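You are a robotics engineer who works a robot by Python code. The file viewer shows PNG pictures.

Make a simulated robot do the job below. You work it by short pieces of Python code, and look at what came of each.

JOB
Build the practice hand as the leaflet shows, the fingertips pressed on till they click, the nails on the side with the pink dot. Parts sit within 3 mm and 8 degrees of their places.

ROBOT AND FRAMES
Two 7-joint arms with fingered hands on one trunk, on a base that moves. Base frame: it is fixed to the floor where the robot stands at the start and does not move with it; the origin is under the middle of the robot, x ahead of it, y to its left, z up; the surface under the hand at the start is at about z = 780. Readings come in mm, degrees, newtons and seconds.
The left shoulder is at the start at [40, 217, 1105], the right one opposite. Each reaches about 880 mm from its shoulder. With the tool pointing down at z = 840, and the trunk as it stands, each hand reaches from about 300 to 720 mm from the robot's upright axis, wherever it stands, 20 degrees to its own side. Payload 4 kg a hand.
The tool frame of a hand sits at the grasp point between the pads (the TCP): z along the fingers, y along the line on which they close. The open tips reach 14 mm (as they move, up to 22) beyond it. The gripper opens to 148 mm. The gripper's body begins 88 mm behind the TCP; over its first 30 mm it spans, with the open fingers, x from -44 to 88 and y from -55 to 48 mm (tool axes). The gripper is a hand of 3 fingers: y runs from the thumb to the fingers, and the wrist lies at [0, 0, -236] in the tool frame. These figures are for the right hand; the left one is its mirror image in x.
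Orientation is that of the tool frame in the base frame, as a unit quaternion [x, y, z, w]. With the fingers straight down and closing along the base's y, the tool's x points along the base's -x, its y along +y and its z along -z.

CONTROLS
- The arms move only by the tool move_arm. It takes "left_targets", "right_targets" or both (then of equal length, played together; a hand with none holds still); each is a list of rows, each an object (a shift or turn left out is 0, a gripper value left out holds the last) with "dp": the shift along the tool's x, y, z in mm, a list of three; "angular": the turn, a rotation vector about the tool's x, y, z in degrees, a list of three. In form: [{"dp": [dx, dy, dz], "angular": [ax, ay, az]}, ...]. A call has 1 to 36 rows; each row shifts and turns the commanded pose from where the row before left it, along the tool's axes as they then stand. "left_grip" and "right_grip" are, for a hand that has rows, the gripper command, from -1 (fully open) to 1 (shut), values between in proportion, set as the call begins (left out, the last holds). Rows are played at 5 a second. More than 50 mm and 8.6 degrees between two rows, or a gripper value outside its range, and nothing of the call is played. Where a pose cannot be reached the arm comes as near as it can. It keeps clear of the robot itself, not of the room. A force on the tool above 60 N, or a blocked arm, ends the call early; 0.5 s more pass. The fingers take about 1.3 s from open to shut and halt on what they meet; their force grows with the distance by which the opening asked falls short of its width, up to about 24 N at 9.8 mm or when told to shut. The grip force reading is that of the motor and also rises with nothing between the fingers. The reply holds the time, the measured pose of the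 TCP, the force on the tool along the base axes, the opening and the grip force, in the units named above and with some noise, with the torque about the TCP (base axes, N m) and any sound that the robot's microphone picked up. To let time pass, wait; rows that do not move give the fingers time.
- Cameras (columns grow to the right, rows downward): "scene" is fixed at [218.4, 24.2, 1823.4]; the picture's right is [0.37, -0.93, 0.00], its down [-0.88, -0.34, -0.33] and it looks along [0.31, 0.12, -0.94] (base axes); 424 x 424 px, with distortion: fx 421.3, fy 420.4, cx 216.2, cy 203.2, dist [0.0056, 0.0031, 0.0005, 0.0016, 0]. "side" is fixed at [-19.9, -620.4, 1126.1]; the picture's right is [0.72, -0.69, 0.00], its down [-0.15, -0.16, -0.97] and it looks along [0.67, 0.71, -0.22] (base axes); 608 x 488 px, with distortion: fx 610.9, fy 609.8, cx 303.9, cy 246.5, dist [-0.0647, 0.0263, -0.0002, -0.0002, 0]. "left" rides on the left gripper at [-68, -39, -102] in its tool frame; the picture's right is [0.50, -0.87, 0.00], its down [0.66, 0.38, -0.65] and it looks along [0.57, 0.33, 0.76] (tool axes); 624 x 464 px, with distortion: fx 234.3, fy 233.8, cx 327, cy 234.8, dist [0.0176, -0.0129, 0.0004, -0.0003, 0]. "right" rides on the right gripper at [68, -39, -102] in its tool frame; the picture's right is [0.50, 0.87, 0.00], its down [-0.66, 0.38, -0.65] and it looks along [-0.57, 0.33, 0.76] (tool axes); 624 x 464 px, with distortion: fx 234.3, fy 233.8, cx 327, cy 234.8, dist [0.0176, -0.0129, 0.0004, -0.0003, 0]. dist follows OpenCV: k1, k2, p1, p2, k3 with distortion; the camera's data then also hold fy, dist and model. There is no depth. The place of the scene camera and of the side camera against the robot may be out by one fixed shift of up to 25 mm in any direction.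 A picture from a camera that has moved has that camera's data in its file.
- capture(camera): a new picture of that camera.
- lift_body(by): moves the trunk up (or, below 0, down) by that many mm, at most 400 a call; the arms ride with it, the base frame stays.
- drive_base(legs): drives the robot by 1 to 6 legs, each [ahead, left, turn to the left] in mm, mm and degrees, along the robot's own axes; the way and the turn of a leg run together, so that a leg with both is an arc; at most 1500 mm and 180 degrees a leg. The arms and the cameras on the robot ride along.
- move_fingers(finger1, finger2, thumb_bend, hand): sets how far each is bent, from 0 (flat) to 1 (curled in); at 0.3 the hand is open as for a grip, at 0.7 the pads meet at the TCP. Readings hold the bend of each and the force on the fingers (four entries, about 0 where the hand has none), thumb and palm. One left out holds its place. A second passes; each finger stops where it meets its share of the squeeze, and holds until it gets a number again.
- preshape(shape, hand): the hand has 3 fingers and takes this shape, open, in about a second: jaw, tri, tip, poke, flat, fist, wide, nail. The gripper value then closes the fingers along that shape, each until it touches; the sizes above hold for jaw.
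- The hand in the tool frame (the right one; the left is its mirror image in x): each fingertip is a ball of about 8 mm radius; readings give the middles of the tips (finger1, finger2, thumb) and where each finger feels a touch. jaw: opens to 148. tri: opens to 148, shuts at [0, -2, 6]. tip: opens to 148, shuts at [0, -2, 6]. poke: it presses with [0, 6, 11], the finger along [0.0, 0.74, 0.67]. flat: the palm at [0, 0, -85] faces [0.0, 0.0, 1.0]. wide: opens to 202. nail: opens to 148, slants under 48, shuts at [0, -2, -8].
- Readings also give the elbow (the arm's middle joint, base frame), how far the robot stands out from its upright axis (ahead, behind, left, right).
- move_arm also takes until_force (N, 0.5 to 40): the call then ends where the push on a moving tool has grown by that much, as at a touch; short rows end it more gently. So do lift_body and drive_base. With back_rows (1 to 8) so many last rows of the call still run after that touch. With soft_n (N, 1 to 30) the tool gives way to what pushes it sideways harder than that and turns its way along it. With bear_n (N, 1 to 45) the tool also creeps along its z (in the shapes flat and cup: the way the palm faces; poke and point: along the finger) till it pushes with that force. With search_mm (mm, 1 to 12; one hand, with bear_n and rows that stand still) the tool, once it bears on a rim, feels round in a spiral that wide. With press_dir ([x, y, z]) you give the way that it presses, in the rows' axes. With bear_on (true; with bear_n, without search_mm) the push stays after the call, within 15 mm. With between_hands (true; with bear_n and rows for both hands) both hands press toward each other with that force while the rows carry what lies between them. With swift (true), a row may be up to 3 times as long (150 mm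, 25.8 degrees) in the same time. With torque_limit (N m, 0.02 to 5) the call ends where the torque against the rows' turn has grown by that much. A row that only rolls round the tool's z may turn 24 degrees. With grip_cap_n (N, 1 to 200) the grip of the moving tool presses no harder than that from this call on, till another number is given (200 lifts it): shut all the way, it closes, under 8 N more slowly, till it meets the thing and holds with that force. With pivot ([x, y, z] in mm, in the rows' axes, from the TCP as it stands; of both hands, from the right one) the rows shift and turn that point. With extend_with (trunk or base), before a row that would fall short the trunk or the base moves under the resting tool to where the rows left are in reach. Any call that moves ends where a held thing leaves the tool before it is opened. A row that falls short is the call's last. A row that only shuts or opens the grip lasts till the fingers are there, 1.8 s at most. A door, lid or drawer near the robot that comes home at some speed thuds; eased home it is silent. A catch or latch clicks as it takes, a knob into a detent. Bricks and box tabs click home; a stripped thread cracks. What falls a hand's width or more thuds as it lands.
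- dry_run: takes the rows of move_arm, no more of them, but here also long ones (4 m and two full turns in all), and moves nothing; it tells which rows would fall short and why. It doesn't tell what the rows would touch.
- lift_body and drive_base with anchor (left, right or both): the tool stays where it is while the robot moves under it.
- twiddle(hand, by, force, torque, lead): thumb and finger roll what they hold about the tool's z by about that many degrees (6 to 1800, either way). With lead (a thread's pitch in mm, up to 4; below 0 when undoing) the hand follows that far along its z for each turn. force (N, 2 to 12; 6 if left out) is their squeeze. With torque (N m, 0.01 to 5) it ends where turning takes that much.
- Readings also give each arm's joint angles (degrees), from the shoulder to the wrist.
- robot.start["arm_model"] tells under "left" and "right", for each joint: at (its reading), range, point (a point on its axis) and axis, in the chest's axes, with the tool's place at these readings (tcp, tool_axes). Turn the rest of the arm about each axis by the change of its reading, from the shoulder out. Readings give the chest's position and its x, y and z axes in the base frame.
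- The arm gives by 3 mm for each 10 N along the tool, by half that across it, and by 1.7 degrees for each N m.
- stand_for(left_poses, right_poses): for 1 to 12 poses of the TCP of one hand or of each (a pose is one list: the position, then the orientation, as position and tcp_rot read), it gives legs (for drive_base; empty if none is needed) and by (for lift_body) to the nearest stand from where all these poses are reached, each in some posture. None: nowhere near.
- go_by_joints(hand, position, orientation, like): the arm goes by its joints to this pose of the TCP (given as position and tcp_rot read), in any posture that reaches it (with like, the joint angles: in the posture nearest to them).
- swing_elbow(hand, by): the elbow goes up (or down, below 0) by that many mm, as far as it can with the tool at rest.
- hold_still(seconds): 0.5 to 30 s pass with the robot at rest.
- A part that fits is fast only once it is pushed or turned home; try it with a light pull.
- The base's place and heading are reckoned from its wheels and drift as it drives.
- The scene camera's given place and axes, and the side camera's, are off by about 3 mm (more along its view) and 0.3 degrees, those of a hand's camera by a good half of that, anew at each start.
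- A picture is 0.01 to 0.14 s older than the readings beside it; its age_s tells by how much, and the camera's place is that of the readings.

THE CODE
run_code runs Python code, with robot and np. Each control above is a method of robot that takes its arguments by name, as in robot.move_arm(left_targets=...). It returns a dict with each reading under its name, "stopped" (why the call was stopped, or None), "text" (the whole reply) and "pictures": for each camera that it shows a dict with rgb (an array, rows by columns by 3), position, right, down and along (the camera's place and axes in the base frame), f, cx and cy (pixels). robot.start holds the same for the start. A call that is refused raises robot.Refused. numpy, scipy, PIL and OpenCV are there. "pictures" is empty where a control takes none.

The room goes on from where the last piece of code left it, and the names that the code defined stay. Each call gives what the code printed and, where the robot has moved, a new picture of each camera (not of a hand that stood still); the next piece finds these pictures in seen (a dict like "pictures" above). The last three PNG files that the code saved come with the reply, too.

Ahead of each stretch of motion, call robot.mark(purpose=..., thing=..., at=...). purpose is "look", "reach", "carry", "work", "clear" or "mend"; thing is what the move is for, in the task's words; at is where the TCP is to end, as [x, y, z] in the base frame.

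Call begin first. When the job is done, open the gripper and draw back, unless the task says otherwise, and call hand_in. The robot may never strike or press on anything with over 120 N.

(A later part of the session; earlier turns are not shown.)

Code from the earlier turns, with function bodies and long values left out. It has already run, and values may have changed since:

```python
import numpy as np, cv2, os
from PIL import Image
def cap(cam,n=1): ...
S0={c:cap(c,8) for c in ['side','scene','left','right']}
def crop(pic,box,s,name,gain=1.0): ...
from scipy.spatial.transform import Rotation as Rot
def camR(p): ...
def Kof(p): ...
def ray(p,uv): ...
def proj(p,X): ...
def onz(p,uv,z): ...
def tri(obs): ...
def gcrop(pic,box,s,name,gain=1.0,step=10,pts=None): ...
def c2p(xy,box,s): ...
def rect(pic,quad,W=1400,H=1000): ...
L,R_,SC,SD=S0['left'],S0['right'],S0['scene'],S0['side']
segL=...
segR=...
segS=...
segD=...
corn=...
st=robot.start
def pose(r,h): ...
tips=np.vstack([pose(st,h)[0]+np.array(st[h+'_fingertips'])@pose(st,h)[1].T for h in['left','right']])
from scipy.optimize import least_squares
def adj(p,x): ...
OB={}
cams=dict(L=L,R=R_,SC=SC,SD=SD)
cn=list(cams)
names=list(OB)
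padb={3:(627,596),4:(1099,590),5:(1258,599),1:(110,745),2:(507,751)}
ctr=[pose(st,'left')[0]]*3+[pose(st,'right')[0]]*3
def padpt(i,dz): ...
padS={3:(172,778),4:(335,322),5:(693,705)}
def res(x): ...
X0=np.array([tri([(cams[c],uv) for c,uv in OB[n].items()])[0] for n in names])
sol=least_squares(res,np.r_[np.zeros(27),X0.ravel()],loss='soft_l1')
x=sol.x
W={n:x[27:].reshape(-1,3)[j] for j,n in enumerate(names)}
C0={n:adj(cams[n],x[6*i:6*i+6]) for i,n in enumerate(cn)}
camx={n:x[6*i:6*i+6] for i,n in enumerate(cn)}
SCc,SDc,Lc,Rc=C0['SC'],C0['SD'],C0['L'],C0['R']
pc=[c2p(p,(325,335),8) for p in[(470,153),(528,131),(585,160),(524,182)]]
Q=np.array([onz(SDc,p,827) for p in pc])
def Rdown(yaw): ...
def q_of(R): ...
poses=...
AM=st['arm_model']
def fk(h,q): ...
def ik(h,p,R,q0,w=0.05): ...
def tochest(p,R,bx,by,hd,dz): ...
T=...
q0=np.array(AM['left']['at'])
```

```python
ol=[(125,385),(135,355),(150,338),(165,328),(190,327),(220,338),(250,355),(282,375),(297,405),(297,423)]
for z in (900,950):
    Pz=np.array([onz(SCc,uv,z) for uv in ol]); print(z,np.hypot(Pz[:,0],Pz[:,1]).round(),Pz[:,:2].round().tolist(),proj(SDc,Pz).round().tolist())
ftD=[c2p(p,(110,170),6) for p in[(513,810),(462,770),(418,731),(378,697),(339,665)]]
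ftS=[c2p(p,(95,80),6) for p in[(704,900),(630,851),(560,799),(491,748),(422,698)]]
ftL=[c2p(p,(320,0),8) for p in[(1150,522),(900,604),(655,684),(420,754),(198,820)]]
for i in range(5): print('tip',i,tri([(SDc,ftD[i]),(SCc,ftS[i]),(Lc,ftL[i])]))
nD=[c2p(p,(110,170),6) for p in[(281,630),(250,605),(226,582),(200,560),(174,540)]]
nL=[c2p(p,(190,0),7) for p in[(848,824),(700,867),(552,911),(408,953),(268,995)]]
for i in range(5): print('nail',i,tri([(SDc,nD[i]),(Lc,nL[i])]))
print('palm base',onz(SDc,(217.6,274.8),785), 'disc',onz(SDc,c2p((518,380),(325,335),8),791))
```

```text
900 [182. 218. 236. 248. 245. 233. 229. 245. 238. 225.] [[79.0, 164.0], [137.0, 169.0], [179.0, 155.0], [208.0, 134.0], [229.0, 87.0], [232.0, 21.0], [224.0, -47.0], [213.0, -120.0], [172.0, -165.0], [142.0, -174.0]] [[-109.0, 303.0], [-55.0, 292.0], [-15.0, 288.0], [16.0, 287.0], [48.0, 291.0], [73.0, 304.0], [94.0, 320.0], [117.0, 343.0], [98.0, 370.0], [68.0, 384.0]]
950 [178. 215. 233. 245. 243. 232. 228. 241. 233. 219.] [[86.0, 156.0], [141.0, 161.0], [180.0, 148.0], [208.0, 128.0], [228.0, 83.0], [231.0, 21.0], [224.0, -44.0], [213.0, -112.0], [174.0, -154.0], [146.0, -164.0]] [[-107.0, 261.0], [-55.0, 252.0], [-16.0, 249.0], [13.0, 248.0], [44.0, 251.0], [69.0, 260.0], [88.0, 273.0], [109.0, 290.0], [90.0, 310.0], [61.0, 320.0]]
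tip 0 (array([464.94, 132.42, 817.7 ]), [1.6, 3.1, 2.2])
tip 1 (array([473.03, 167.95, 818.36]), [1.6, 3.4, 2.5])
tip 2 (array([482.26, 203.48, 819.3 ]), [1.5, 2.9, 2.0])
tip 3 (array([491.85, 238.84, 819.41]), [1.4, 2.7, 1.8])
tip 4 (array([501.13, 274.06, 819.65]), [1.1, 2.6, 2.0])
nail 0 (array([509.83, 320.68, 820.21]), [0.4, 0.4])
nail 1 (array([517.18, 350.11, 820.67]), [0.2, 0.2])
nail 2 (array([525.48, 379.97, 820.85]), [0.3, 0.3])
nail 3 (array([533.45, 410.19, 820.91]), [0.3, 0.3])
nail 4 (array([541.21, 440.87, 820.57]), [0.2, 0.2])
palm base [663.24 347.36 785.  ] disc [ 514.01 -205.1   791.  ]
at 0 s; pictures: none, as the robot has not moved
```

```python
from scipy.interpolate import CubicSpline, PchipInterpolator
LOG=[]; last=st
def brief(r,h='left'):
    p,R=pose(r,h); 
    print('t',r['time'],'stop',r['stopped'],'p',p,'yaw %.1f'%yaw_of(R),'zax',np.round(R[:,2],3).tolist(),'F',r[h+'_ft_force'],'M',r[h+'_moment'],'gap',r[h+'_finger_gap'],'gf',r[h+'_grasp_force'])
    for l in r['text'].split('\n'):
        if not l.startswith(('left_','right_','time','trunk','robot x','stands out','chest')): print('   >',l)
def yaw_of(R): return np.degrees(np.arctan2(-R[0,1],R[1,1]))
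robot.mark(purpose='reach',thing='palm',at=[669,365,1010])
last=r=robot.drive_base(legs=[[0,0,-28]],anchor='left')
print(r['text'])
```

```text
time: 4.4
left_position: [501.3, 305.9, 1060.8]
left_tcp_rot: [-0.008, 1.0, -0.002, -0.002]
left_ft_force: [0.0, -0.3, -0.4]
left_moment: [0.01, -0.01, -0.02]
left_finger_gap: 148.0
left_grasp_force: 0.1
left_shape: jaw
left_bend: [0.3, 0.3, 0.3]
left_finger forces: [0.1, 0.0, 0.1, 0.0, 0.0, 0.0]
left_fingertips: [[-70.7, 41.0, 6.4], [71.1, 41.9, 6.0], [0.0, -82.3, 6.6]]
left_joint angles: [164.8, 84.0, -132.0, 108.1, -148.6, 165.8, -112.2]
left_elbow: [329.4, 478.2, 1160.7]
right_position: [356.7, -279.6, 1114.3]
right_tcp_rot: [0.235, 0.972, 0.0, -0.002]
right_ft_force: [-0.2, -0.9, 0.2]
right_moment: [0.01, 0.0, -0.02]
right_finger_gap: 147.7
right_grasp_force: 0.1
right_shape: jaw
right_bend: [0.3, 0.3, 0.3]
right_finger forces: [0.0, 0.0, 0.0, 0.1, 0.0, 0.0]
right_fingertips: [[70.9, 41.4, 5.9], [-70.5, 40.8, 6.3], [-0.4, -81.4, 6.6]]
right_joint angles: [119.1, 24.1, -86.1, 93.8, -108.5, 129.5, 117.4]
right_elbow: [150.9, -454.2, 1275.3]
trunk travel left (down, up): [-275.0, 231.0]
robot x, y, heading: [0.1, 1.7, -27.1]
stands out: [527.0, 276.0, 645.0, 400.0]
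chest position: [4.5, 0.2, 1104.8]
chest axes: [[0.8907, -0.4546, -0.0034], [0.4546, 0.8907, -0.0016], [0.0038, -0.0001, 1.0]]
at 4 s; pictures: scene, right, left, side
```

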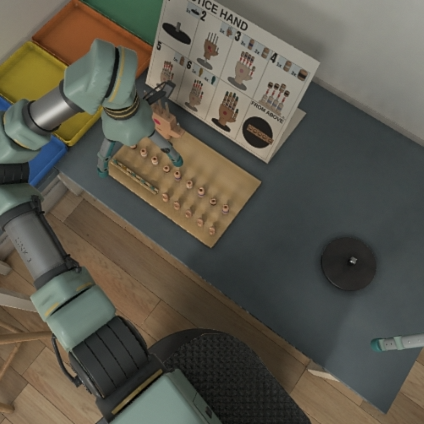

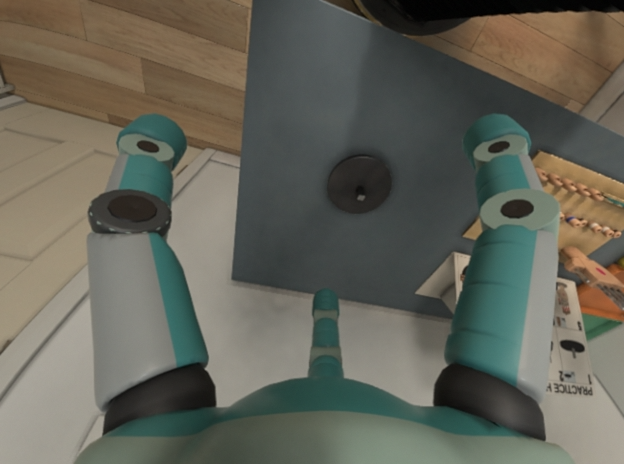

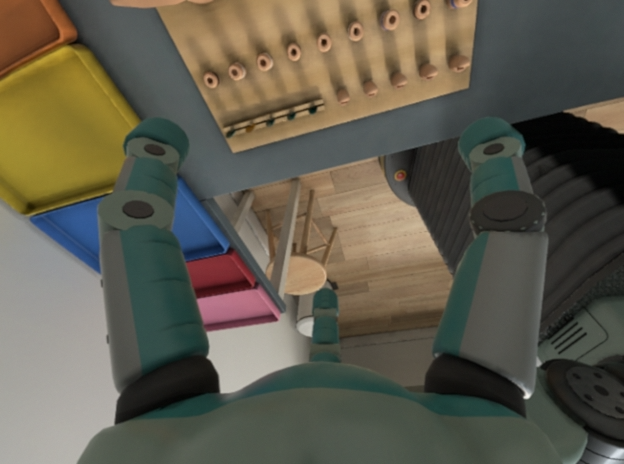

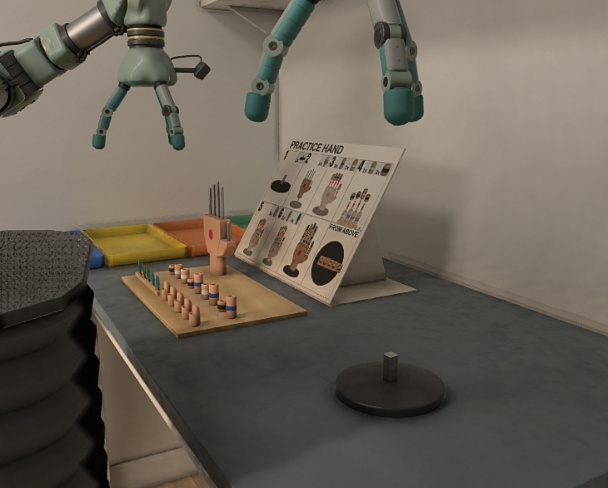

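```python
PICS=[]  # (tag, picture, tool p, tool R)
def keep(tag,r,h='left',n=4):
    p=cap(h,n); P_,R__=pose(r,h); PICS.append((tag,p,P_,R__)); return p
keep('afterturn',last); R1=cap('right',4); SC1=cap('scene',8); r_turn=last
last=r=robot.lift_body(by=60,anchor='left'); brief(r); print(r['left_joint angles'],r['right_position'],r['chest position'])
def rows_from(p0,R0,ps,Rs):
    rows=[]
    for p,R in zip(ps,Rs):
        rows.append(dict(dp=(R0.T@(p-p0)).tolist(),angular=np.degrees(Rot.from_matrix(R0.T@R).as_rotvec()).tolist())); p0,R0=p,R
    return rows
def plan(p0,R0,way,vmax=42,wmax=7.8,n=None,ramp=2.5):
    """way: list of (pos, R). smooth path through the points, eased at both ends"""
    Ps=np.array([p0]+[np.array(w[0],float) for w in way]); Rs=[R0]+[w[1] for w in way]
    rv=[np.zeros(3)]
    for R in Rs[1:]: rv.append(np.degrees(Rot.from_matrix(R@R0.T).as_rotvec()))
    rv=np.array(rv)
    d=np.maximum(np.linalg.norm(np.diff(Ps,axis=0),axis=1)/vmax,np.linalg.norm(np.diff(rv,axis=0),axis=1)/wmax)+1e-6
    s=np.r_[0,np.cumsum(d**0.75)]
    f=PchipInterpolator(s,np.c_[Ps,rv]); ss=np.linspace(0,s[-1],600); Y=f(ss)
    c=np.r_[0,np.cumsum(np.maximum(np.linalg.norm(np.diff(Y[:,:3],axis=0),axis=1)/vmax,np.linalg.norm(np.diff(Y[:,3:],axis=0),axis=1)/wmax)+1e-9)]
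    def prof(N):
        k=np.arange(N)+.5; return np.minimum(1,np.minimum(k,N-k)/ramp)
    N=1
    while prof(N).sum()<c[-1]: N+=1
    if n: N=max(N,n)
    u=np.cumsum(prof(N));u=u/u[-1]*c[-1]
    Y=f(np.interp(u,c,ss))
    return Y[:,:3],[Rot.from_rotvec(np.radians(v)).as_matrix()@R0 for v in Y[:,3:]]
pL,RL=pose(last,'left'); pR,RR=pose(last,'right')
ps,Rs=plan(pL,RL,[([669,365,1010],Rdown(75.5))]); rowsL=rows_from(pL,RL,ps,Rs)
ps2,Rs2=plan(pR,RR,[([250,-400,pR[2]],RR)],n=len(rowsL)); rowsR=rows_from(pR,RR,ps2,Rs2)
print(len(rowsL),len(rowsR))
print(robot.dry_run(left_targets=rowsL,right_targets=rowsR)['text'])
```

```text
t 6.0 stop None p [ 500.2  306.5 1060.1] yaw 0.9 zax [-0.004, -0.004, -1.0] F [-0.1, 0.1, -0.2] M [0.01, 0.01, -0.03] gap 148.0 gf 0.1
[154.5, 90.4, -127.4, 113.8, -142.7, 152.7, -100.1] [356.6, -278.2, 1172.1] [4.3, -1.1, 1164.8]
12 12
every row is in reach
left fingertips at the last pose, as now bent (base frame): [[646.0, 444.0, 1007.0], [611.0, 306.0, 1007.0], [747.0, 344.0, 1007.0]]
right fingertips at the last pose, as now bent (base frame): [[203.0, -333.0, 1169.0], [330.0, -397.0, 1169.0], [210.0, -474.0, 1169.0]]
at 6 s; pictures: scene, right, side
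```

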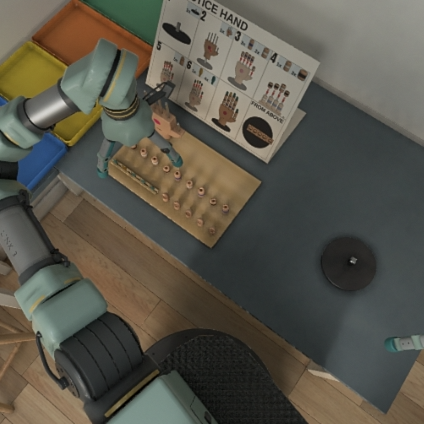

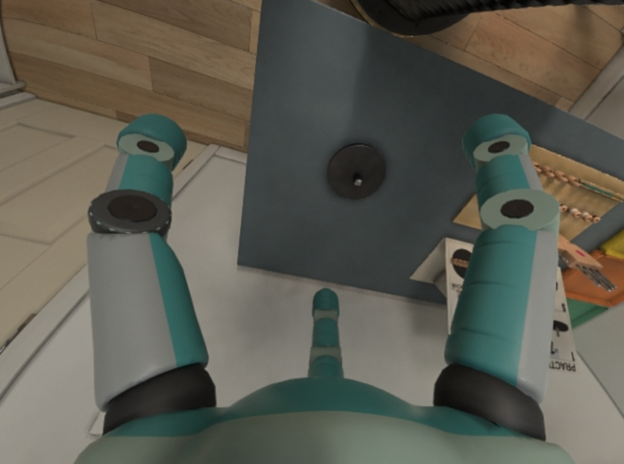

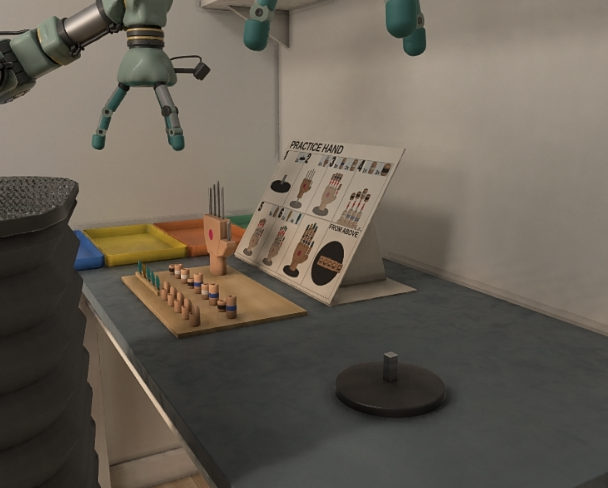

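```python
from scipy import ndimage as ndi
def gray(p): return p.get('frgb',p['rgb']).astype(np.float32)@np.array([.5,.35,.15],np.float32)
def darkspot(p,uv,rad=4,search=5):
    g=ndi.gaussian_filter(gray(p),1.0); u,v=int(round(uv[0])),int(round(uv[1]))
    w=g[max(v-search,0):v+search+1,max(u-search,0):u+search+1]
    lg=ndi.gaussian_laplace(gray(p),rad*0.55)[max(v-search,0):v+search+1,max(u-search,0):u+search+1]
    j,i=np.unravel_index(np.argmax(lg),lg.shape); c=np.array([max(u-search,0)+i,max(v-search,0)+j],float)
    G=gray(p); yy,xx=np.mgrid[:G.shape[0],:G.shape[1]]
    for it in range(4):
        d=np.hypot(xx-c[0],yy-c[1]); m=d<rad+.5; ring=(d>rad)&(d<rad+1.5)
        th=0.5*(np.percentile(G[ring],40)+G[m].min())
        wt=np.clip(th+10-G,0,20)*m; c=np.array([(wt*xx).sum(),(wt*yy).sum()])/wt.sum()
    return c
HE=np.zeros(6) # hand-eye correction in the tool frame
p0_,R0_=pose(st,'left')
camT_pos=(S0['left']['position']-p0_)@R0_; camT_R=R0_.T@camR(S0['left'])
HE[:3]=R0_.T@camx['L'][:3]; HE[3:]=R0_.T@camx['L'][3:]
def lcam(p,he=None):
    he=HE if he is None else he
    Rt=camR(p)@camT_R.T
    return adj(p,np.r_[Rt@he[:3],Rt@he[3:]])
pa=lcam(PICS[0][1])
for i in range(8):
    uv=darkspot(pa,proj(pa,W['s%d'%i])); uv0=darkspot(L,segL[i])
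    print(i,uv,onz(pa,uv,W['s%d'%i][2])-onz(Lc,uv0,W['s%d'%i][2]))
print((PICS[0][1]['position']-PICS[0][2])@PICS[0][3],camT_pos)
gcrop(SC1,(315,230,385,300),12,'a.png',2.0,step=5,pts=proj(SCc,W['post']))
gcrop(R1,(320,145,400,225),11,'b.png',1.8,step=5,pts=proj(R1,W['post']))
```

```text
0 [209.68  80.35] [-2.09  3.36  0.  ]
1 [234.15  72.27] [-1.67  3.35  0.  ]
2 [262.72  62.53] [-1.55  3.32  0.  ]
3 [293.34  51.81] [-1.58  3.11  0.  ]
4 [323.66  41.91] [-1.51  2.96  0.  ]
5 [355.68  31.12] [-1.29  3.13  0.  ]
6 [391.88  19.39] [-1.45  2.77  0.  ]
7 [423.05   8.81] [-1.46  2.58  0.  ]
[ -66.17  -39.08 -103.51] [ -65.7   -40.   -101.82]
at 6 s; pictures: a.png, b.png
```

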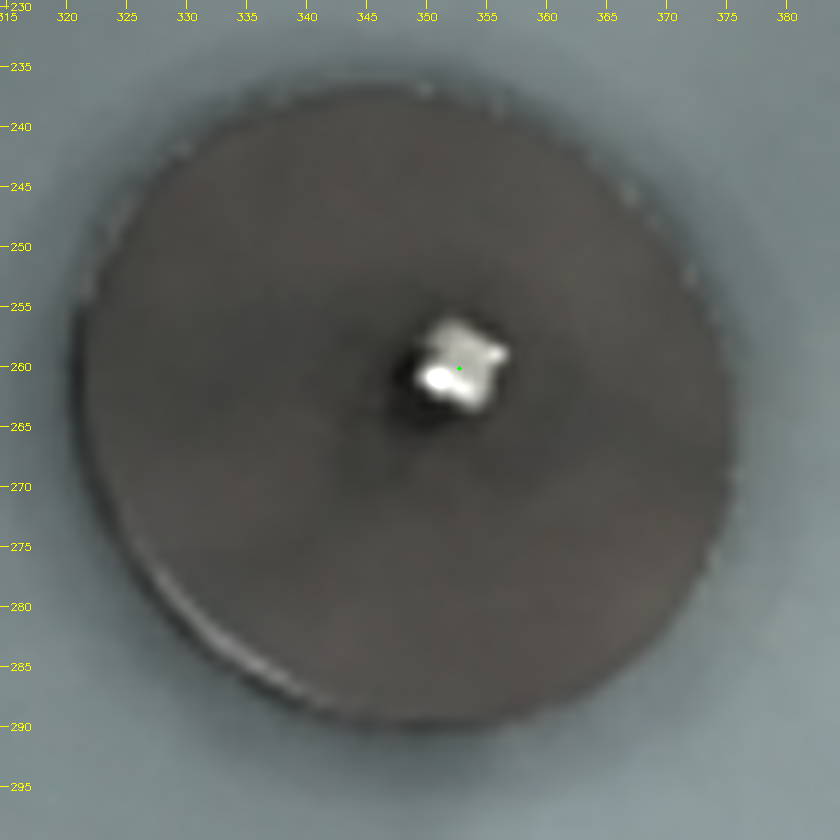

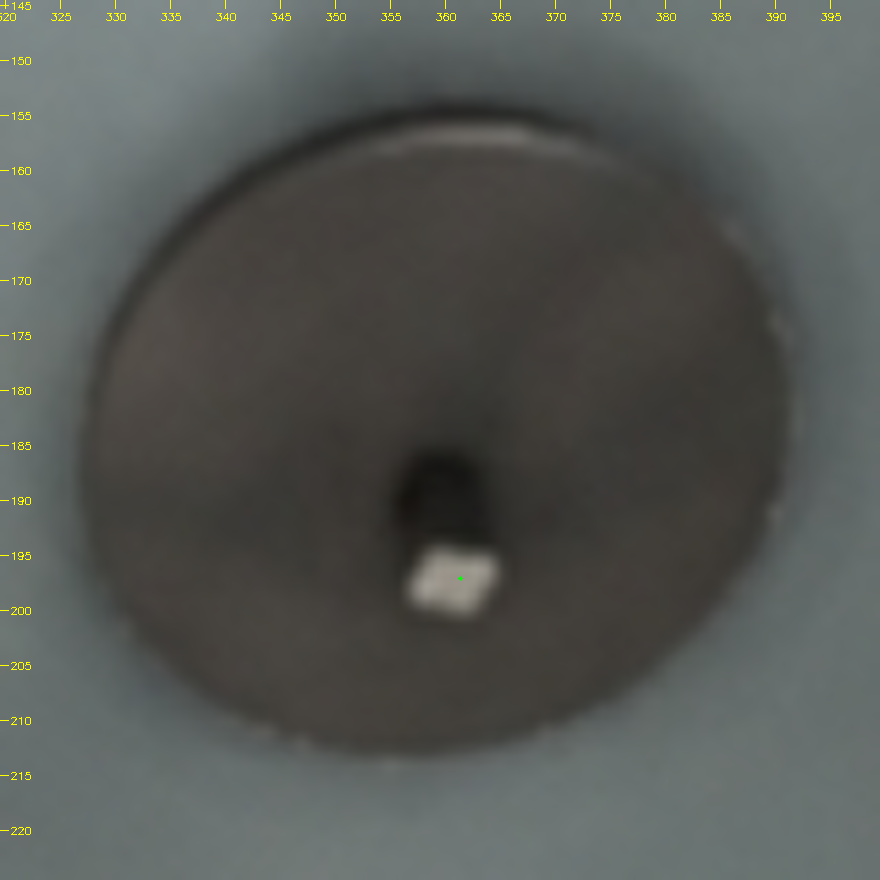

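```python
keep('afterlift',last)
def G(gap): return float(np.clip(1-gap/74,-1,1))
robot.mark(purpose='reach',thing='palm',at=[667,368,1005])
pL,RL=pose(last,'left')
tgt=(np.array([667.,368,1005]),Rdown(75.5))
ps,Rs=plan(pL,RL,[tgt]); rowsL=rows_from(pL,RL,ps,Rs)
ps2,Rs2=plan(pR,RR,[([250,-400,pR[2]],RR)],n=len(rowsL)); rowsR=rows_from(pR,RR,ps2,Rs2)
last=r=robot.move_arm(left_targets=rowsL,right_targets=rowsR,left_grip=G(80))
CMD=[tgt[0].copy(),tgt[1].copy()]
brief(r); print(r['left_joint angles'],r['left_fingertips'],r['chest position'],r['pictures'].keys())
pv=keep('palm_hover',r); print((pv['position']-PICS[-1][2])@PICS[-1][3], (r['pictures']['left']['position']-PICS[-1][2])@PICS[-1][3])
gcrop(pv,(170,0,490,260),4,'a.png',1.2,step=20)
```

```text
t 9.7 stop None p [ 668.2  367.6 1008.7] yaw 75.4 zax [-0.001, 0.002, -1.0] F [0.6, 0.3, 0.4] M [0.03, -0.02, 0.0] gap 79.1 gf 0.0
   > left joints allow a turn about the tool's z of: [140.0, -210.0]
   > right joints allow a turn about the tool's z of: [80.0, -270.0]
[124.1, 73.6, -122.3, 67.5, -120.2, 115.2, -34.4] [[-41.2, 24.2, 6.5], [41.7, 24.3, 5.9], [0.2, -48.1, 5.9]] [4.0, -1.2, 1164.1] dict_keys([])
Traceback (most recent call last):
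  File "code16", line 12, in <module>
    pv=keep('palm_hover',r); print((pv['position']-PICS[-1][2])@PICS[-1][3], (r['pictures']['left']['position']-PICS[-1][2])@PICS[-1][3])
                                                                              ~~~~~~~~~~~~~^^^^^^^^
KeyError: 'left'
at 10 s; pictures: scene, right, left, side
```

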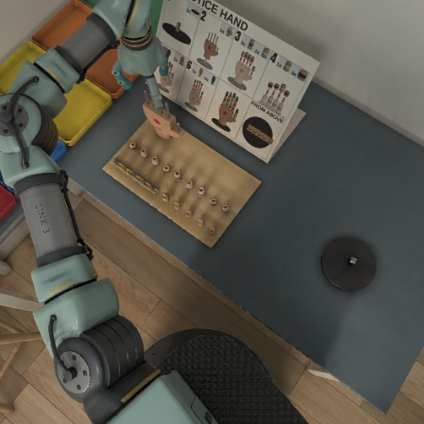

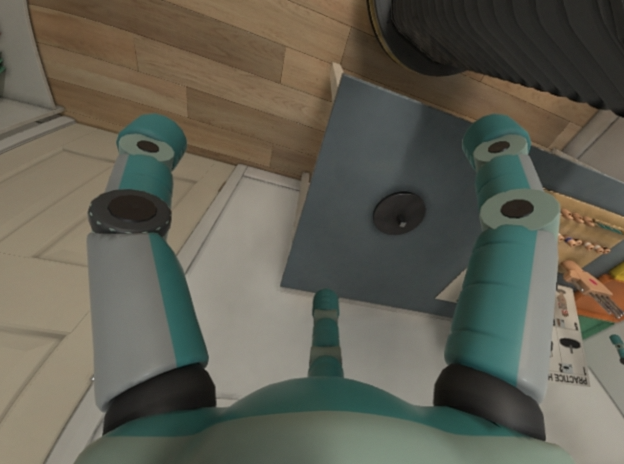

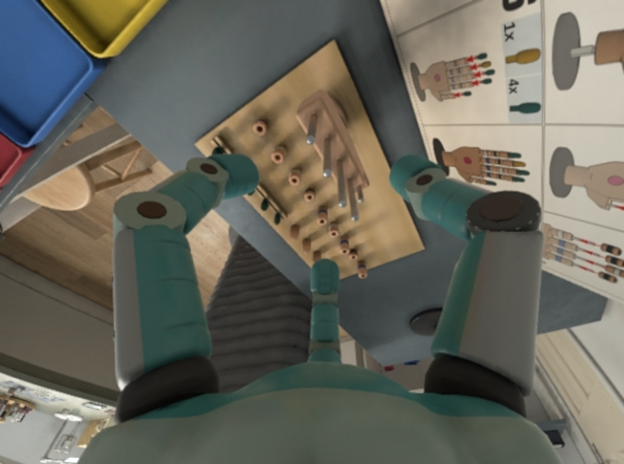

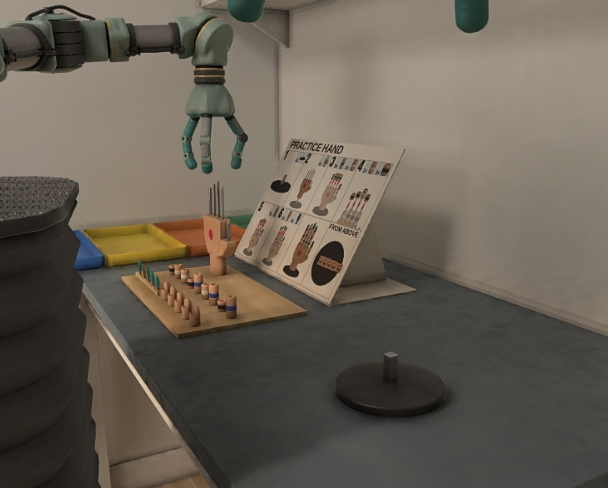

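```python
pv=PICS[-1][1]; print((pv['position']-PICS[-1][2])@PICS[-1][3],(seen['left']['position']-PICS[-1][2])@PICS[-1][3], pv['age_s'])
SC2=cap('scene',6); SD2=cap('side',6)
gcrop(pv,(280,80,390,230),8,'a.png',1.4,step=10)
a=np.clip(cv2.resize(pv['frgb'][0:300,400:624],None,fx=5,fy=5,interpolation=cv2.INTER_CUBIC)*1.3,0,255).astype(np.uint8)
Image.fromarray(np.rot90(a).copy()).save('b.png')
gcrop(pv,(195,100,380,290),6,'c.png',1.4,step=10)
```

```text
[ -68.99  -37.98 -102.38] [ -68.99  -37.98 -102.38] 0.074
at 10 s; pictures: a.png, b.png, c.png
```

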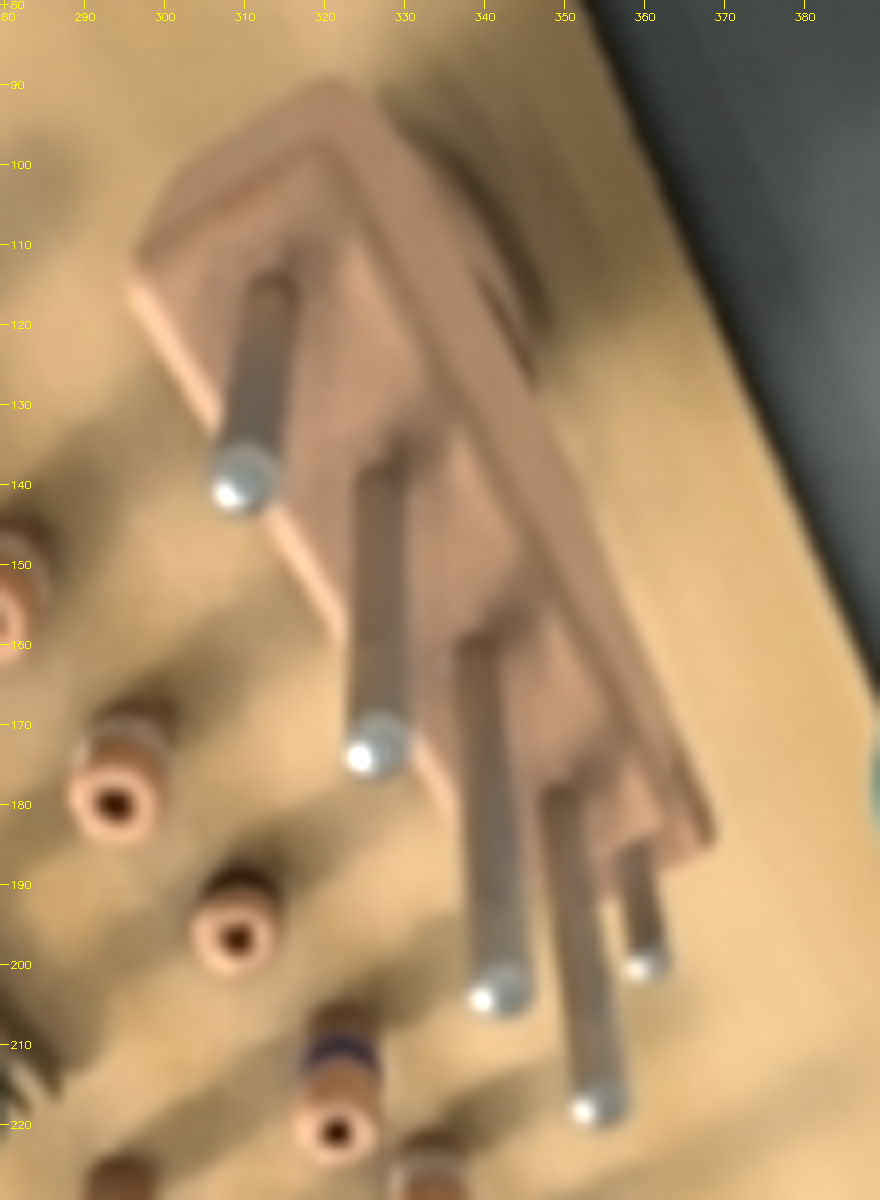

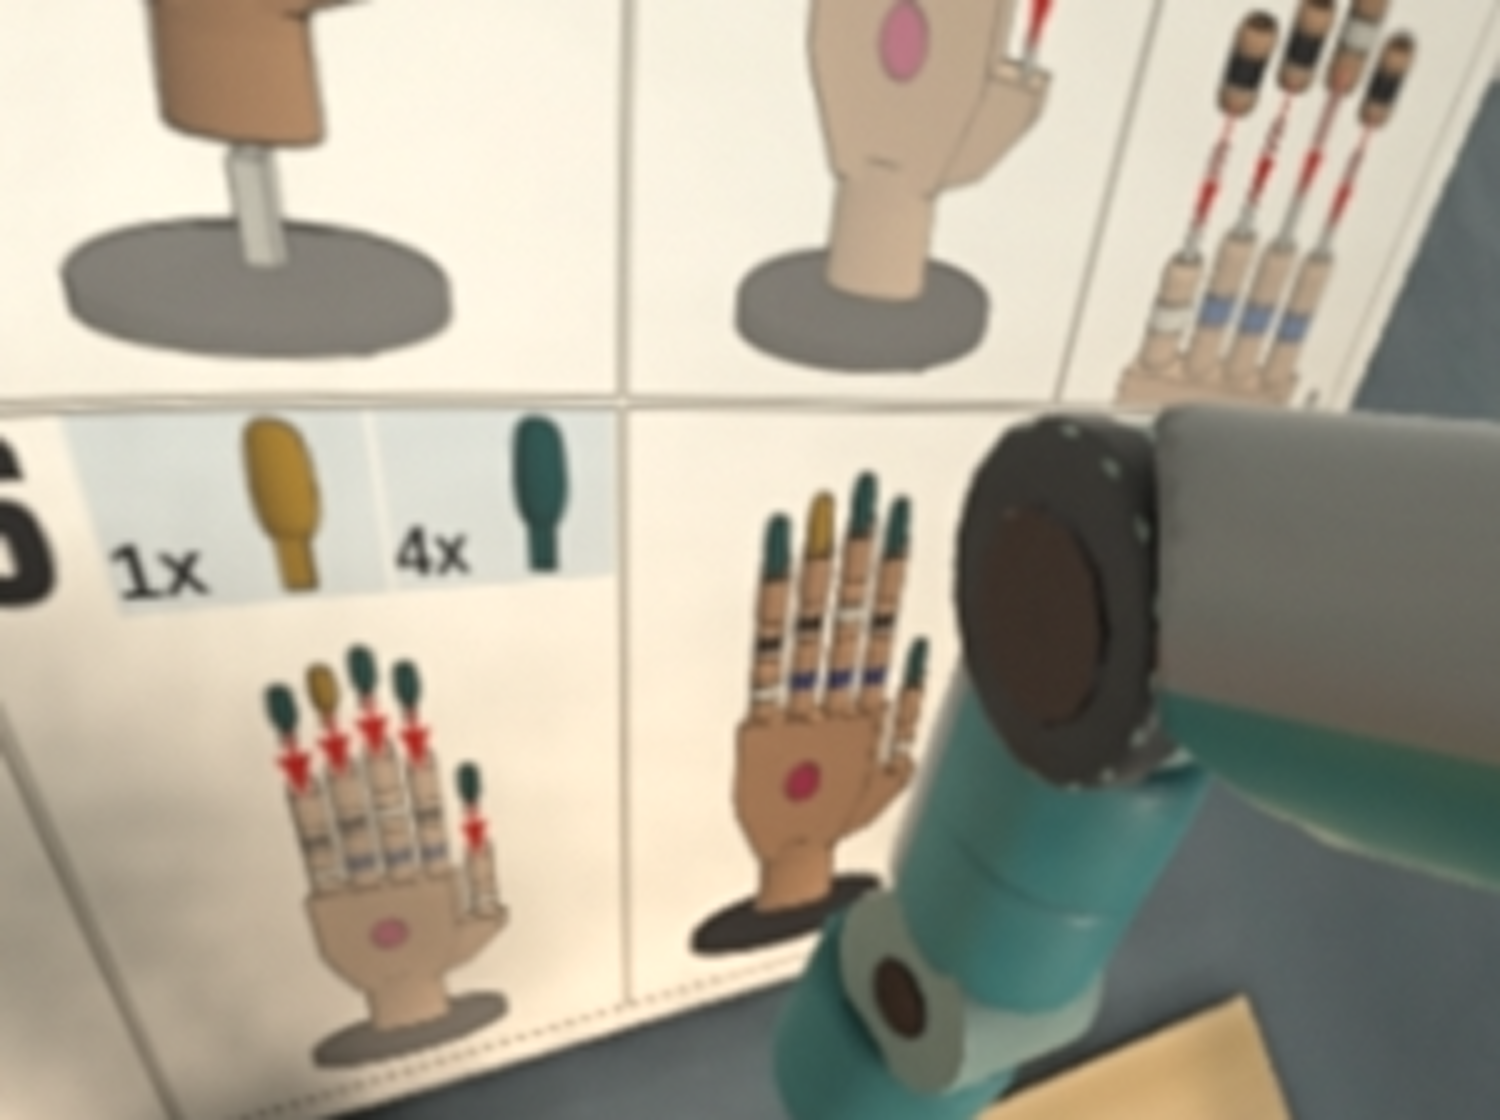

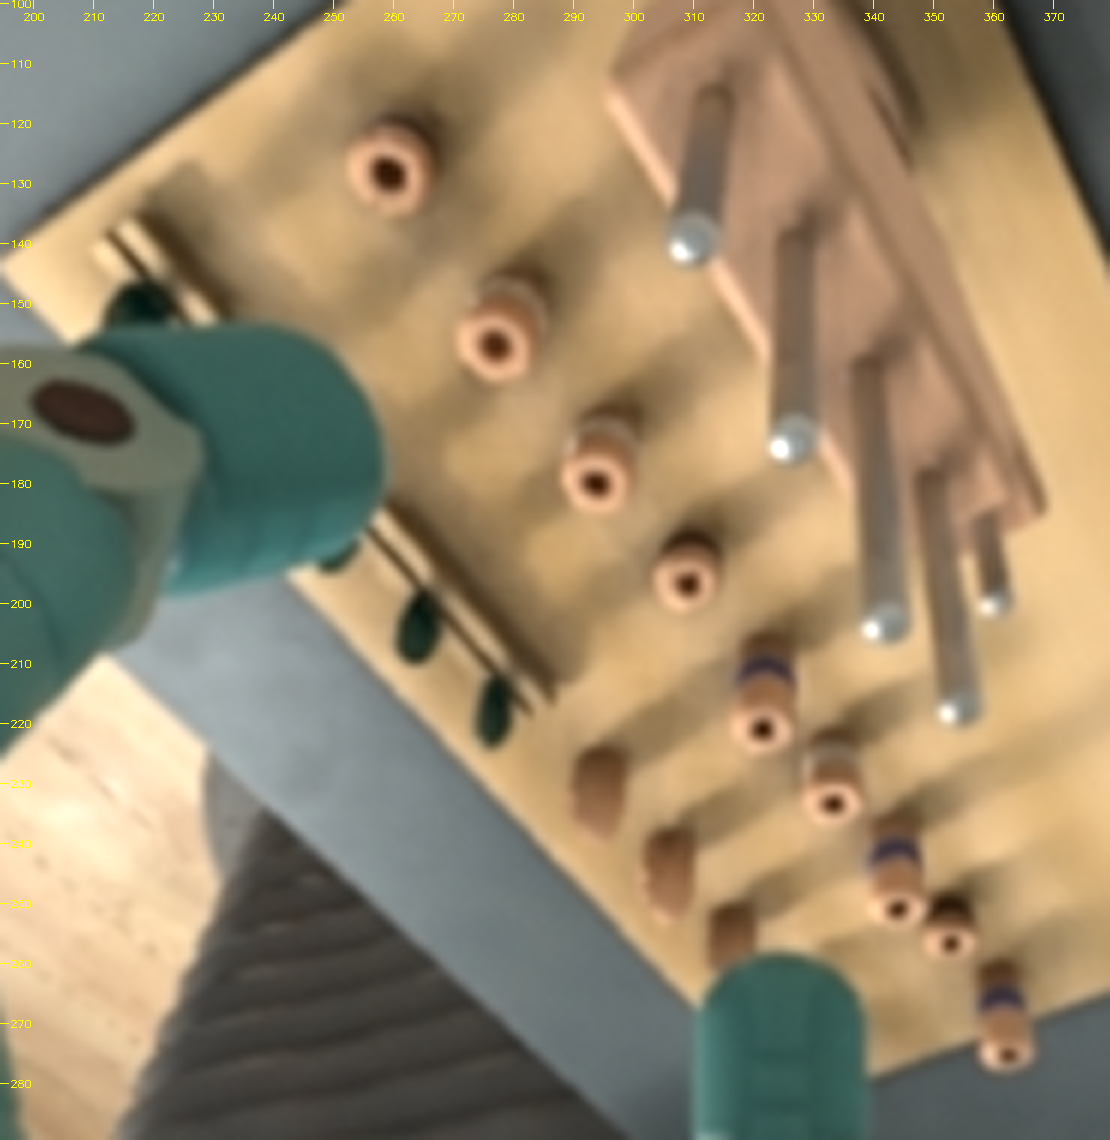

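```python
pa1=PICS[0][1]; pa2=PICS[1][1]; pa3=PICS[2][1]
s3=[c2p(p,(195,100),6) for p in[(389,174),(494,344),(596,483),(688,583),(762,729),(833,803),(898,908),(950,943),(1009,1055)]]
s3=[darkspot(pa3,u,rad=3 if i<3 else 2.3,search=1) for i,u in enumerate(s3)]
rod3=dict(zip(['little','ring','middle','index','thumb'],[c2p(p,(280,80),8) for p in[(245,481),(378,745),(501,990),(599,1102),(647,963)]]))
# world = frame after the base turn. Start pictures get a planar drift
OB2={n:dict(v) for n,v in OB.items()}
for i in range(9):
    n='s%d'%i; OB2[n]['P3']=s3[i]
    if i<8:
        OB2[n]['L']=darkspot(L,segL[i])
        for nm,pp in(('P1',pa1),('P2',pa2)): OB2[n][nm]=darkspot(pp,proj(lcam(pp),W[n]+[-1.5,3,0]))
for n in rod3: OB2.setdefault(n,{})['P3']=rod3[n]
OB2['ring']['SD']=(213.4,184.3); OB2['little']['SD']=(209.3,188.0); OB2['middle']['SD']=(217.2,181.3); OB2['index']['SD']=(222.1,187.2); OB2['thumb']['SD']=(227.6,222.2)
OB2['post']['SC']=c2p((459,364),(315,230),12); OB2['post']['R1']=c2p((453,582),(320,145),11)
OB2['A']['P3']=c2p((0,267),(195,100),6)
def drift(p,d):
    Z=Rot.from_euler('z',d[2],degrees=True); q=adj(p,np.r_[0,0,0,0,0,d[2]]); q['position']=Z.apply(p['position'])+[d[0],d[1],0]; return q
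def rcam(p,he):
    Rt=camR(p)@camTR_R.T; return adj(p,np.r_[Rt@he[:3],Rt@he[3:]])
camTR_R=pose(st,'right')[1].T@camR(S0['right'])
names=list(OB2)
def cams2(x):
    d=x[27:30]; e=x[30:60].reshape(5,6)
    return dict(L=adj(drift(lcam(L,x[0:6]),d),e[0]),R=drift(rcam(R_,x[6:12]),d),SC=adj(SC,x[12:18]),SD=adj(SD,x[18:24]),
      P1=adj(lcam(pa1,x[0:6]),e[1]),P2=adj(lcam(pa2,x[0:6]),e[2]),P3=adj(lcam(pa3,x[0:6]),e[3]),R1=adj(rcam(R1,x[6:12]),e[4]))
def res2(x):
    cs=cams2(x); sh=x[24:27]; X=x[60:].reshape(-1,3); r=[]
    for j,n in enumerate(names):
        for c,uv in OB2[n].items(): r+=list((proj(cs[c],X[j])-uv)/(0.25 if n[0]=='s' and c!='SD' else 0.5))
    Z=Rot.from_euler('z',x[29],degrees=True); dd=np.array([x[27],x[28],0])
    for i,uv in padb.items(): r+=list((proj(cs['SD'],Z.apply(padpt(i,8))+dd)-c2p(uv,(80,0),5))/1.0)
    for i,uv in padS.items(): r+=list((proj(cs['SC'],Z.apply(padpt(i,-4))+dd)-c2p(uv,(260,140),6))/1.2)
    r+=list(x[0:3]/1.5)+list(x[3:6]/.2)+list(x[6:9]/1.5)+list(x[9:12]/.2)
    r+=list((x[12:15]-sh)/3)+list(x[15:18]/.3)+list((x[18:21]-sh)/3)+list(x[21:24]/.3)+list(sh/20)+list(x[27:30]/[3,3,.5])
    r+=list((x[30:60].reshape(5,6)/[.5,.5,.5,.08,.08,.08]).ravel())
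    return np.array(r)
X0=np.array([W.get(n,(W['middle']+W['little'])/2) for n in names])
sol=least_squares(res2,np.r_[np.zeros(60),X0.ravel()],loss='soft_l1'); x2=sol.x
print(sol.cost,len(sol.fun)); print('HE L',x2[:6],'R',x2[6:12],'\nSC',x2[12:18],'SD',x2[18:24],'drift',x2[27:30]); print(x2[30:60].reshape(5,6))
W={n:x2[60:].reshape(-1,3)[j] for j,n in enumerate(names)}; CS=cams2(x2); HE=x2[:6].copy()
for n in names: print(n,W[n],{c:np.round(proj(CS[c],W[n])-uv,1).tolist() for c,uv in OB2[n].items()})
```

```text
61.205495671814106 284
HE L [-1.1  -2.27  0.48 -0.05  0.02 -0.1 ] R [ 0.14 -0.24 -0.16 -0.38  0.08 -0.1 ] 
SC [ -7.99  -1.65 -13.69  -0.14   0.22   0.59] SD [ -7.31  -0.57 -13.76  -0.05  -0.13   0.02] drift [-0.37  0.92  0.16]
[[ 0.15 -0.04  0.12 -0.02 -0.03 -0.01]
 [ 0.33 -0.3  -0.2  -0.05 -0.06  0.  ]
 [-0.31  0.34 -0.31  0.04  0.06  0.01]
 [ 0.11 -0.09  0.34 -0.03  0.04  0.01]
 [-0.11  0.04 -0.06  0.01  0.03  0.01]]
s0 [600.41 419.45 804.06] {'L': [0.0, 0.1], 'R': [-0.0, 0.5], 'SD': [0.4, 0.2], 'P3': [-0.1, -0.1], 'P1': [-0.0, -0.1], 'P2': [0.2, 0.0]}
s1 [590.99 382.79 813.14] {'L': [-0.1, -0.1], 'R': [0.3, -0.1], 'SC': [0.0, -0.2], 'SD': [-0.5, 0.4], 'P3': [-0.2, 0.1], 'P1': [0.1, -0.0], 'P2': [-0.0, -0.1]}
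s2 [581.69 345.89 813.44] {'L': [-0.2, -0.1], 'R': [0.4, -0.4], 'SC': [0.0, 0.4], 'SD': [-0.3, -0.0], 'P3': [0.1, 0.1], 'P1': [0.0, -0.0], 'P2': [-0.2, -0.0]}
s3 [572.4  309.2  804.14] {'L': [-0.1, 0.1], 'R': [-0.2, 0.2], 'SC': [0.2, 0.0], 'SD': [0.7, -0.0], 'P3': [0.1, -0.1], 'P1': [-0.0, 0.1], 'P2': [0.1, 0.1]}
s4 [563.03 272.3  821.64] {'L': [0.1, 0.1], 'R': [-0.2, 0.1], 'SC': [0.1, -0.5], 'SD': [0.0, 0.6], 'P3': [0.2, 0.0], 'P1': [0.0, 0.1], 'P2': [-0.1, -0.0]}
s5 [553.68 236.11 813.18] {'L': [-0.0, -0.0], 'R': [0.0, 0.1], 'SC': [-0.2, -0.1], 'SD': [0.5, -0.0], 'P3': [0.1, -0.3], 'P1': [0.2, 0.0], 'P2': [0.1, 0.1]}
s6 [544.29 199.1  822.08] {'L': [0.1, 0.0], 'R': [0.2, 0.0], 'SC': [-0.0, 0.1], 'SD': [-0.2, 0.3], 'P3': [0.1, 0.1], 'P1': [-0.0, -0.0], 'P2': [-0.1, -0.0]}
s7 [534.87 162.38 803.62] {'L': [0.1, -0.0], 'R': [0.1, -0.0], 'SC': [-0.2, 0.3], 'SD': [0.6, 0.2], 'P3': [-0.2, 0.2], 'P1': [-0.1, -0.1], 'P2': [-0.1, -0.0]}
s8 [524.94 124.68 822.71] {'R': [-0.1, 0.1], 'SC': [0.1, -0.0], 'SD': [-0.1, -0.0], 'P3': [-0.2, 0.0]}
A [512.32 469.1  785.62] {'L': [0.5, -0.4], 'SC': [-7.7, -5.5], 'SD': [0.1, 0.1], 'P3': [-0.1, 0.1]}
B [424.18 122.9  785.02] {'L': [-0.3, -0.1], 'R': [-0.5, -0.2], 'SC': [0.3, 0.2], 'SD': [-0.3, -0.4]}
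C [637.8   68.18 785.37] {'R': [0.0, -0.3], 'SC': [-0.1, -0.1], 'SD': [0.1, -0.1]}
post [ 514.48 -202.67  827.11] {'R': [-0.1, 0.2], 'SD': [-0.1, 0.0], 'SC': [0.3, -0.1], 'R1': [0.1, -0.3]}
thumb [656.16 304.9  899.85] {'SD': [0.0, -0.1], 'SC': [-0.2, 0.5], 'R': [0.2, -0.0], 'P3': [0.2, -0.1]}
index [663.67 332.24 963.92] {'SD': [-0.7, -0.3], 'SC': [-0.2, 0.5], 'R': [-0.2, 0.0], 'P3': [0.2, -0.1]}
middle [668.84 353.09 972.54] {'SD': [-0.1, -0.0], 'R': [-0.2, 0.1], 'P3': [-0.0, 0.0]}
little [679.81 395.14 955.28] {'SD': [0.2, -0.4], 'SC': [0.3, 0.7], 'P3': [-0.1, -0.1]}
lbr [695.72  71.51 780.94] {'SD': [-0.2, -0.1], 'SC': [-0.2, -0.3], 'R': [-0.5, -0.3]}
ltr [ 840.64   34.51 1044.05] {'SD': [-0.1, -0.1], 'SC': [0.2, -0.2], 'R': [0.1, -0.2]}
lbl [801.95 480.71 783.02] {'SD': [-0.2, 0.0], 'SC': [-0.1, 0.1], 'R': [-0.6, 0.2]}
pcorn [653.03 325.03 900.87] {'SD': [0.7, -0.1], 'SC': [-0.1, -0.1], 'R': [0.4, -0.6]}
tcorn [646.21 297.55 862.64] {'SD': [-0.1, 0.0], 'SC': [0.1, -0.1]}
ring [674.51 374.19 964.29] {'P3': [0.0, -0.0], 'SD': [-0.1, -0.0]}
at 10 s; pictures: none, as the robot has not moved
```

```python
P3=CS['P3']; SDc=CS['SD']; SCc=CS['SC']
pc_=(W['ring']+W['middle'])/2; u_=(W['little']-W['thumb']);u_[2]=0;u_/=np.linalg.norm(u_); n_=np.array([u_[1],-u_[0],0])
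print(pc_,np.degrees(np.arctan2(u_[1],u_[0])))
def loc(X): return np.array([(X-pc_)@u_,(X-pc_)@n_,X[2]])
for nm,uv in dict(fl=(131,290),fl2=(140,255),bl=(325,150),f2=(215,437),f3=(335,640),f4=(448,820),b2=(440,400),b3=(560,600),b4=(670,790),rb_l=(272,293),rb_r=(382,483),rb_m=(480,652),rb_i=(563,800)).items():
    print(nm,loc(onz(P3,c2p(uv,(280,80),8),901)))
def pal(a,b,z): return np.array([pc_[0],pc_[1],0])+a*u_+b*n_+[0,0,z]
th=np.linspace(0,2*np.pi,24,endpoint=False)
pts=[pal(a,b,901) for a in np.linspace(-44,44,9) for b in(-12,12)]+[pal(18*np.cos(t),18*np.sin(t),785.5) for t in th]
gcrop(SD2,(190,172,250,282),10,'a.png',1.3,step=5,pts=proj(SDc,np.array(pts)))
gcrop(pa3,(280,80,390,230),8,'b.png',1.4,step=10,pts=proj(P3,np.array(pts)))
gcrop(SC2,(130,80,195,150),14,'c.png',1.3,step=5,pts=proj(SCc,np.array(pts)))
```

```text
[671.67 363.64 968.41] 75.31649649074592
fl [ 40.33 -12.58 901.  ]
fl2 [ 42.56  -9.92 901.  ]
bl [ 41.29  11.19 901.  ]
f2 [ 23.88 -13.03 901.  ]
f3 [ -1.99 -13.34 901.  ]
f4 [-28.78 -12.95 901.  ]
b2 [ 15.2    9.85 901.  ]
b3 [-10.65  11.36 901.  ]
b4 [-38.66  12.58 901.  ]
rb_l [ 32.93  -0.15 901.  ]
rb_r [ 10.76   0.2  901.  ]
rb_m [-11.58   0.57 901.  ]
rb_i [-33.38   0.62 901.  ]
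at 10 s; pictures: a.png, b.png, c.png
```

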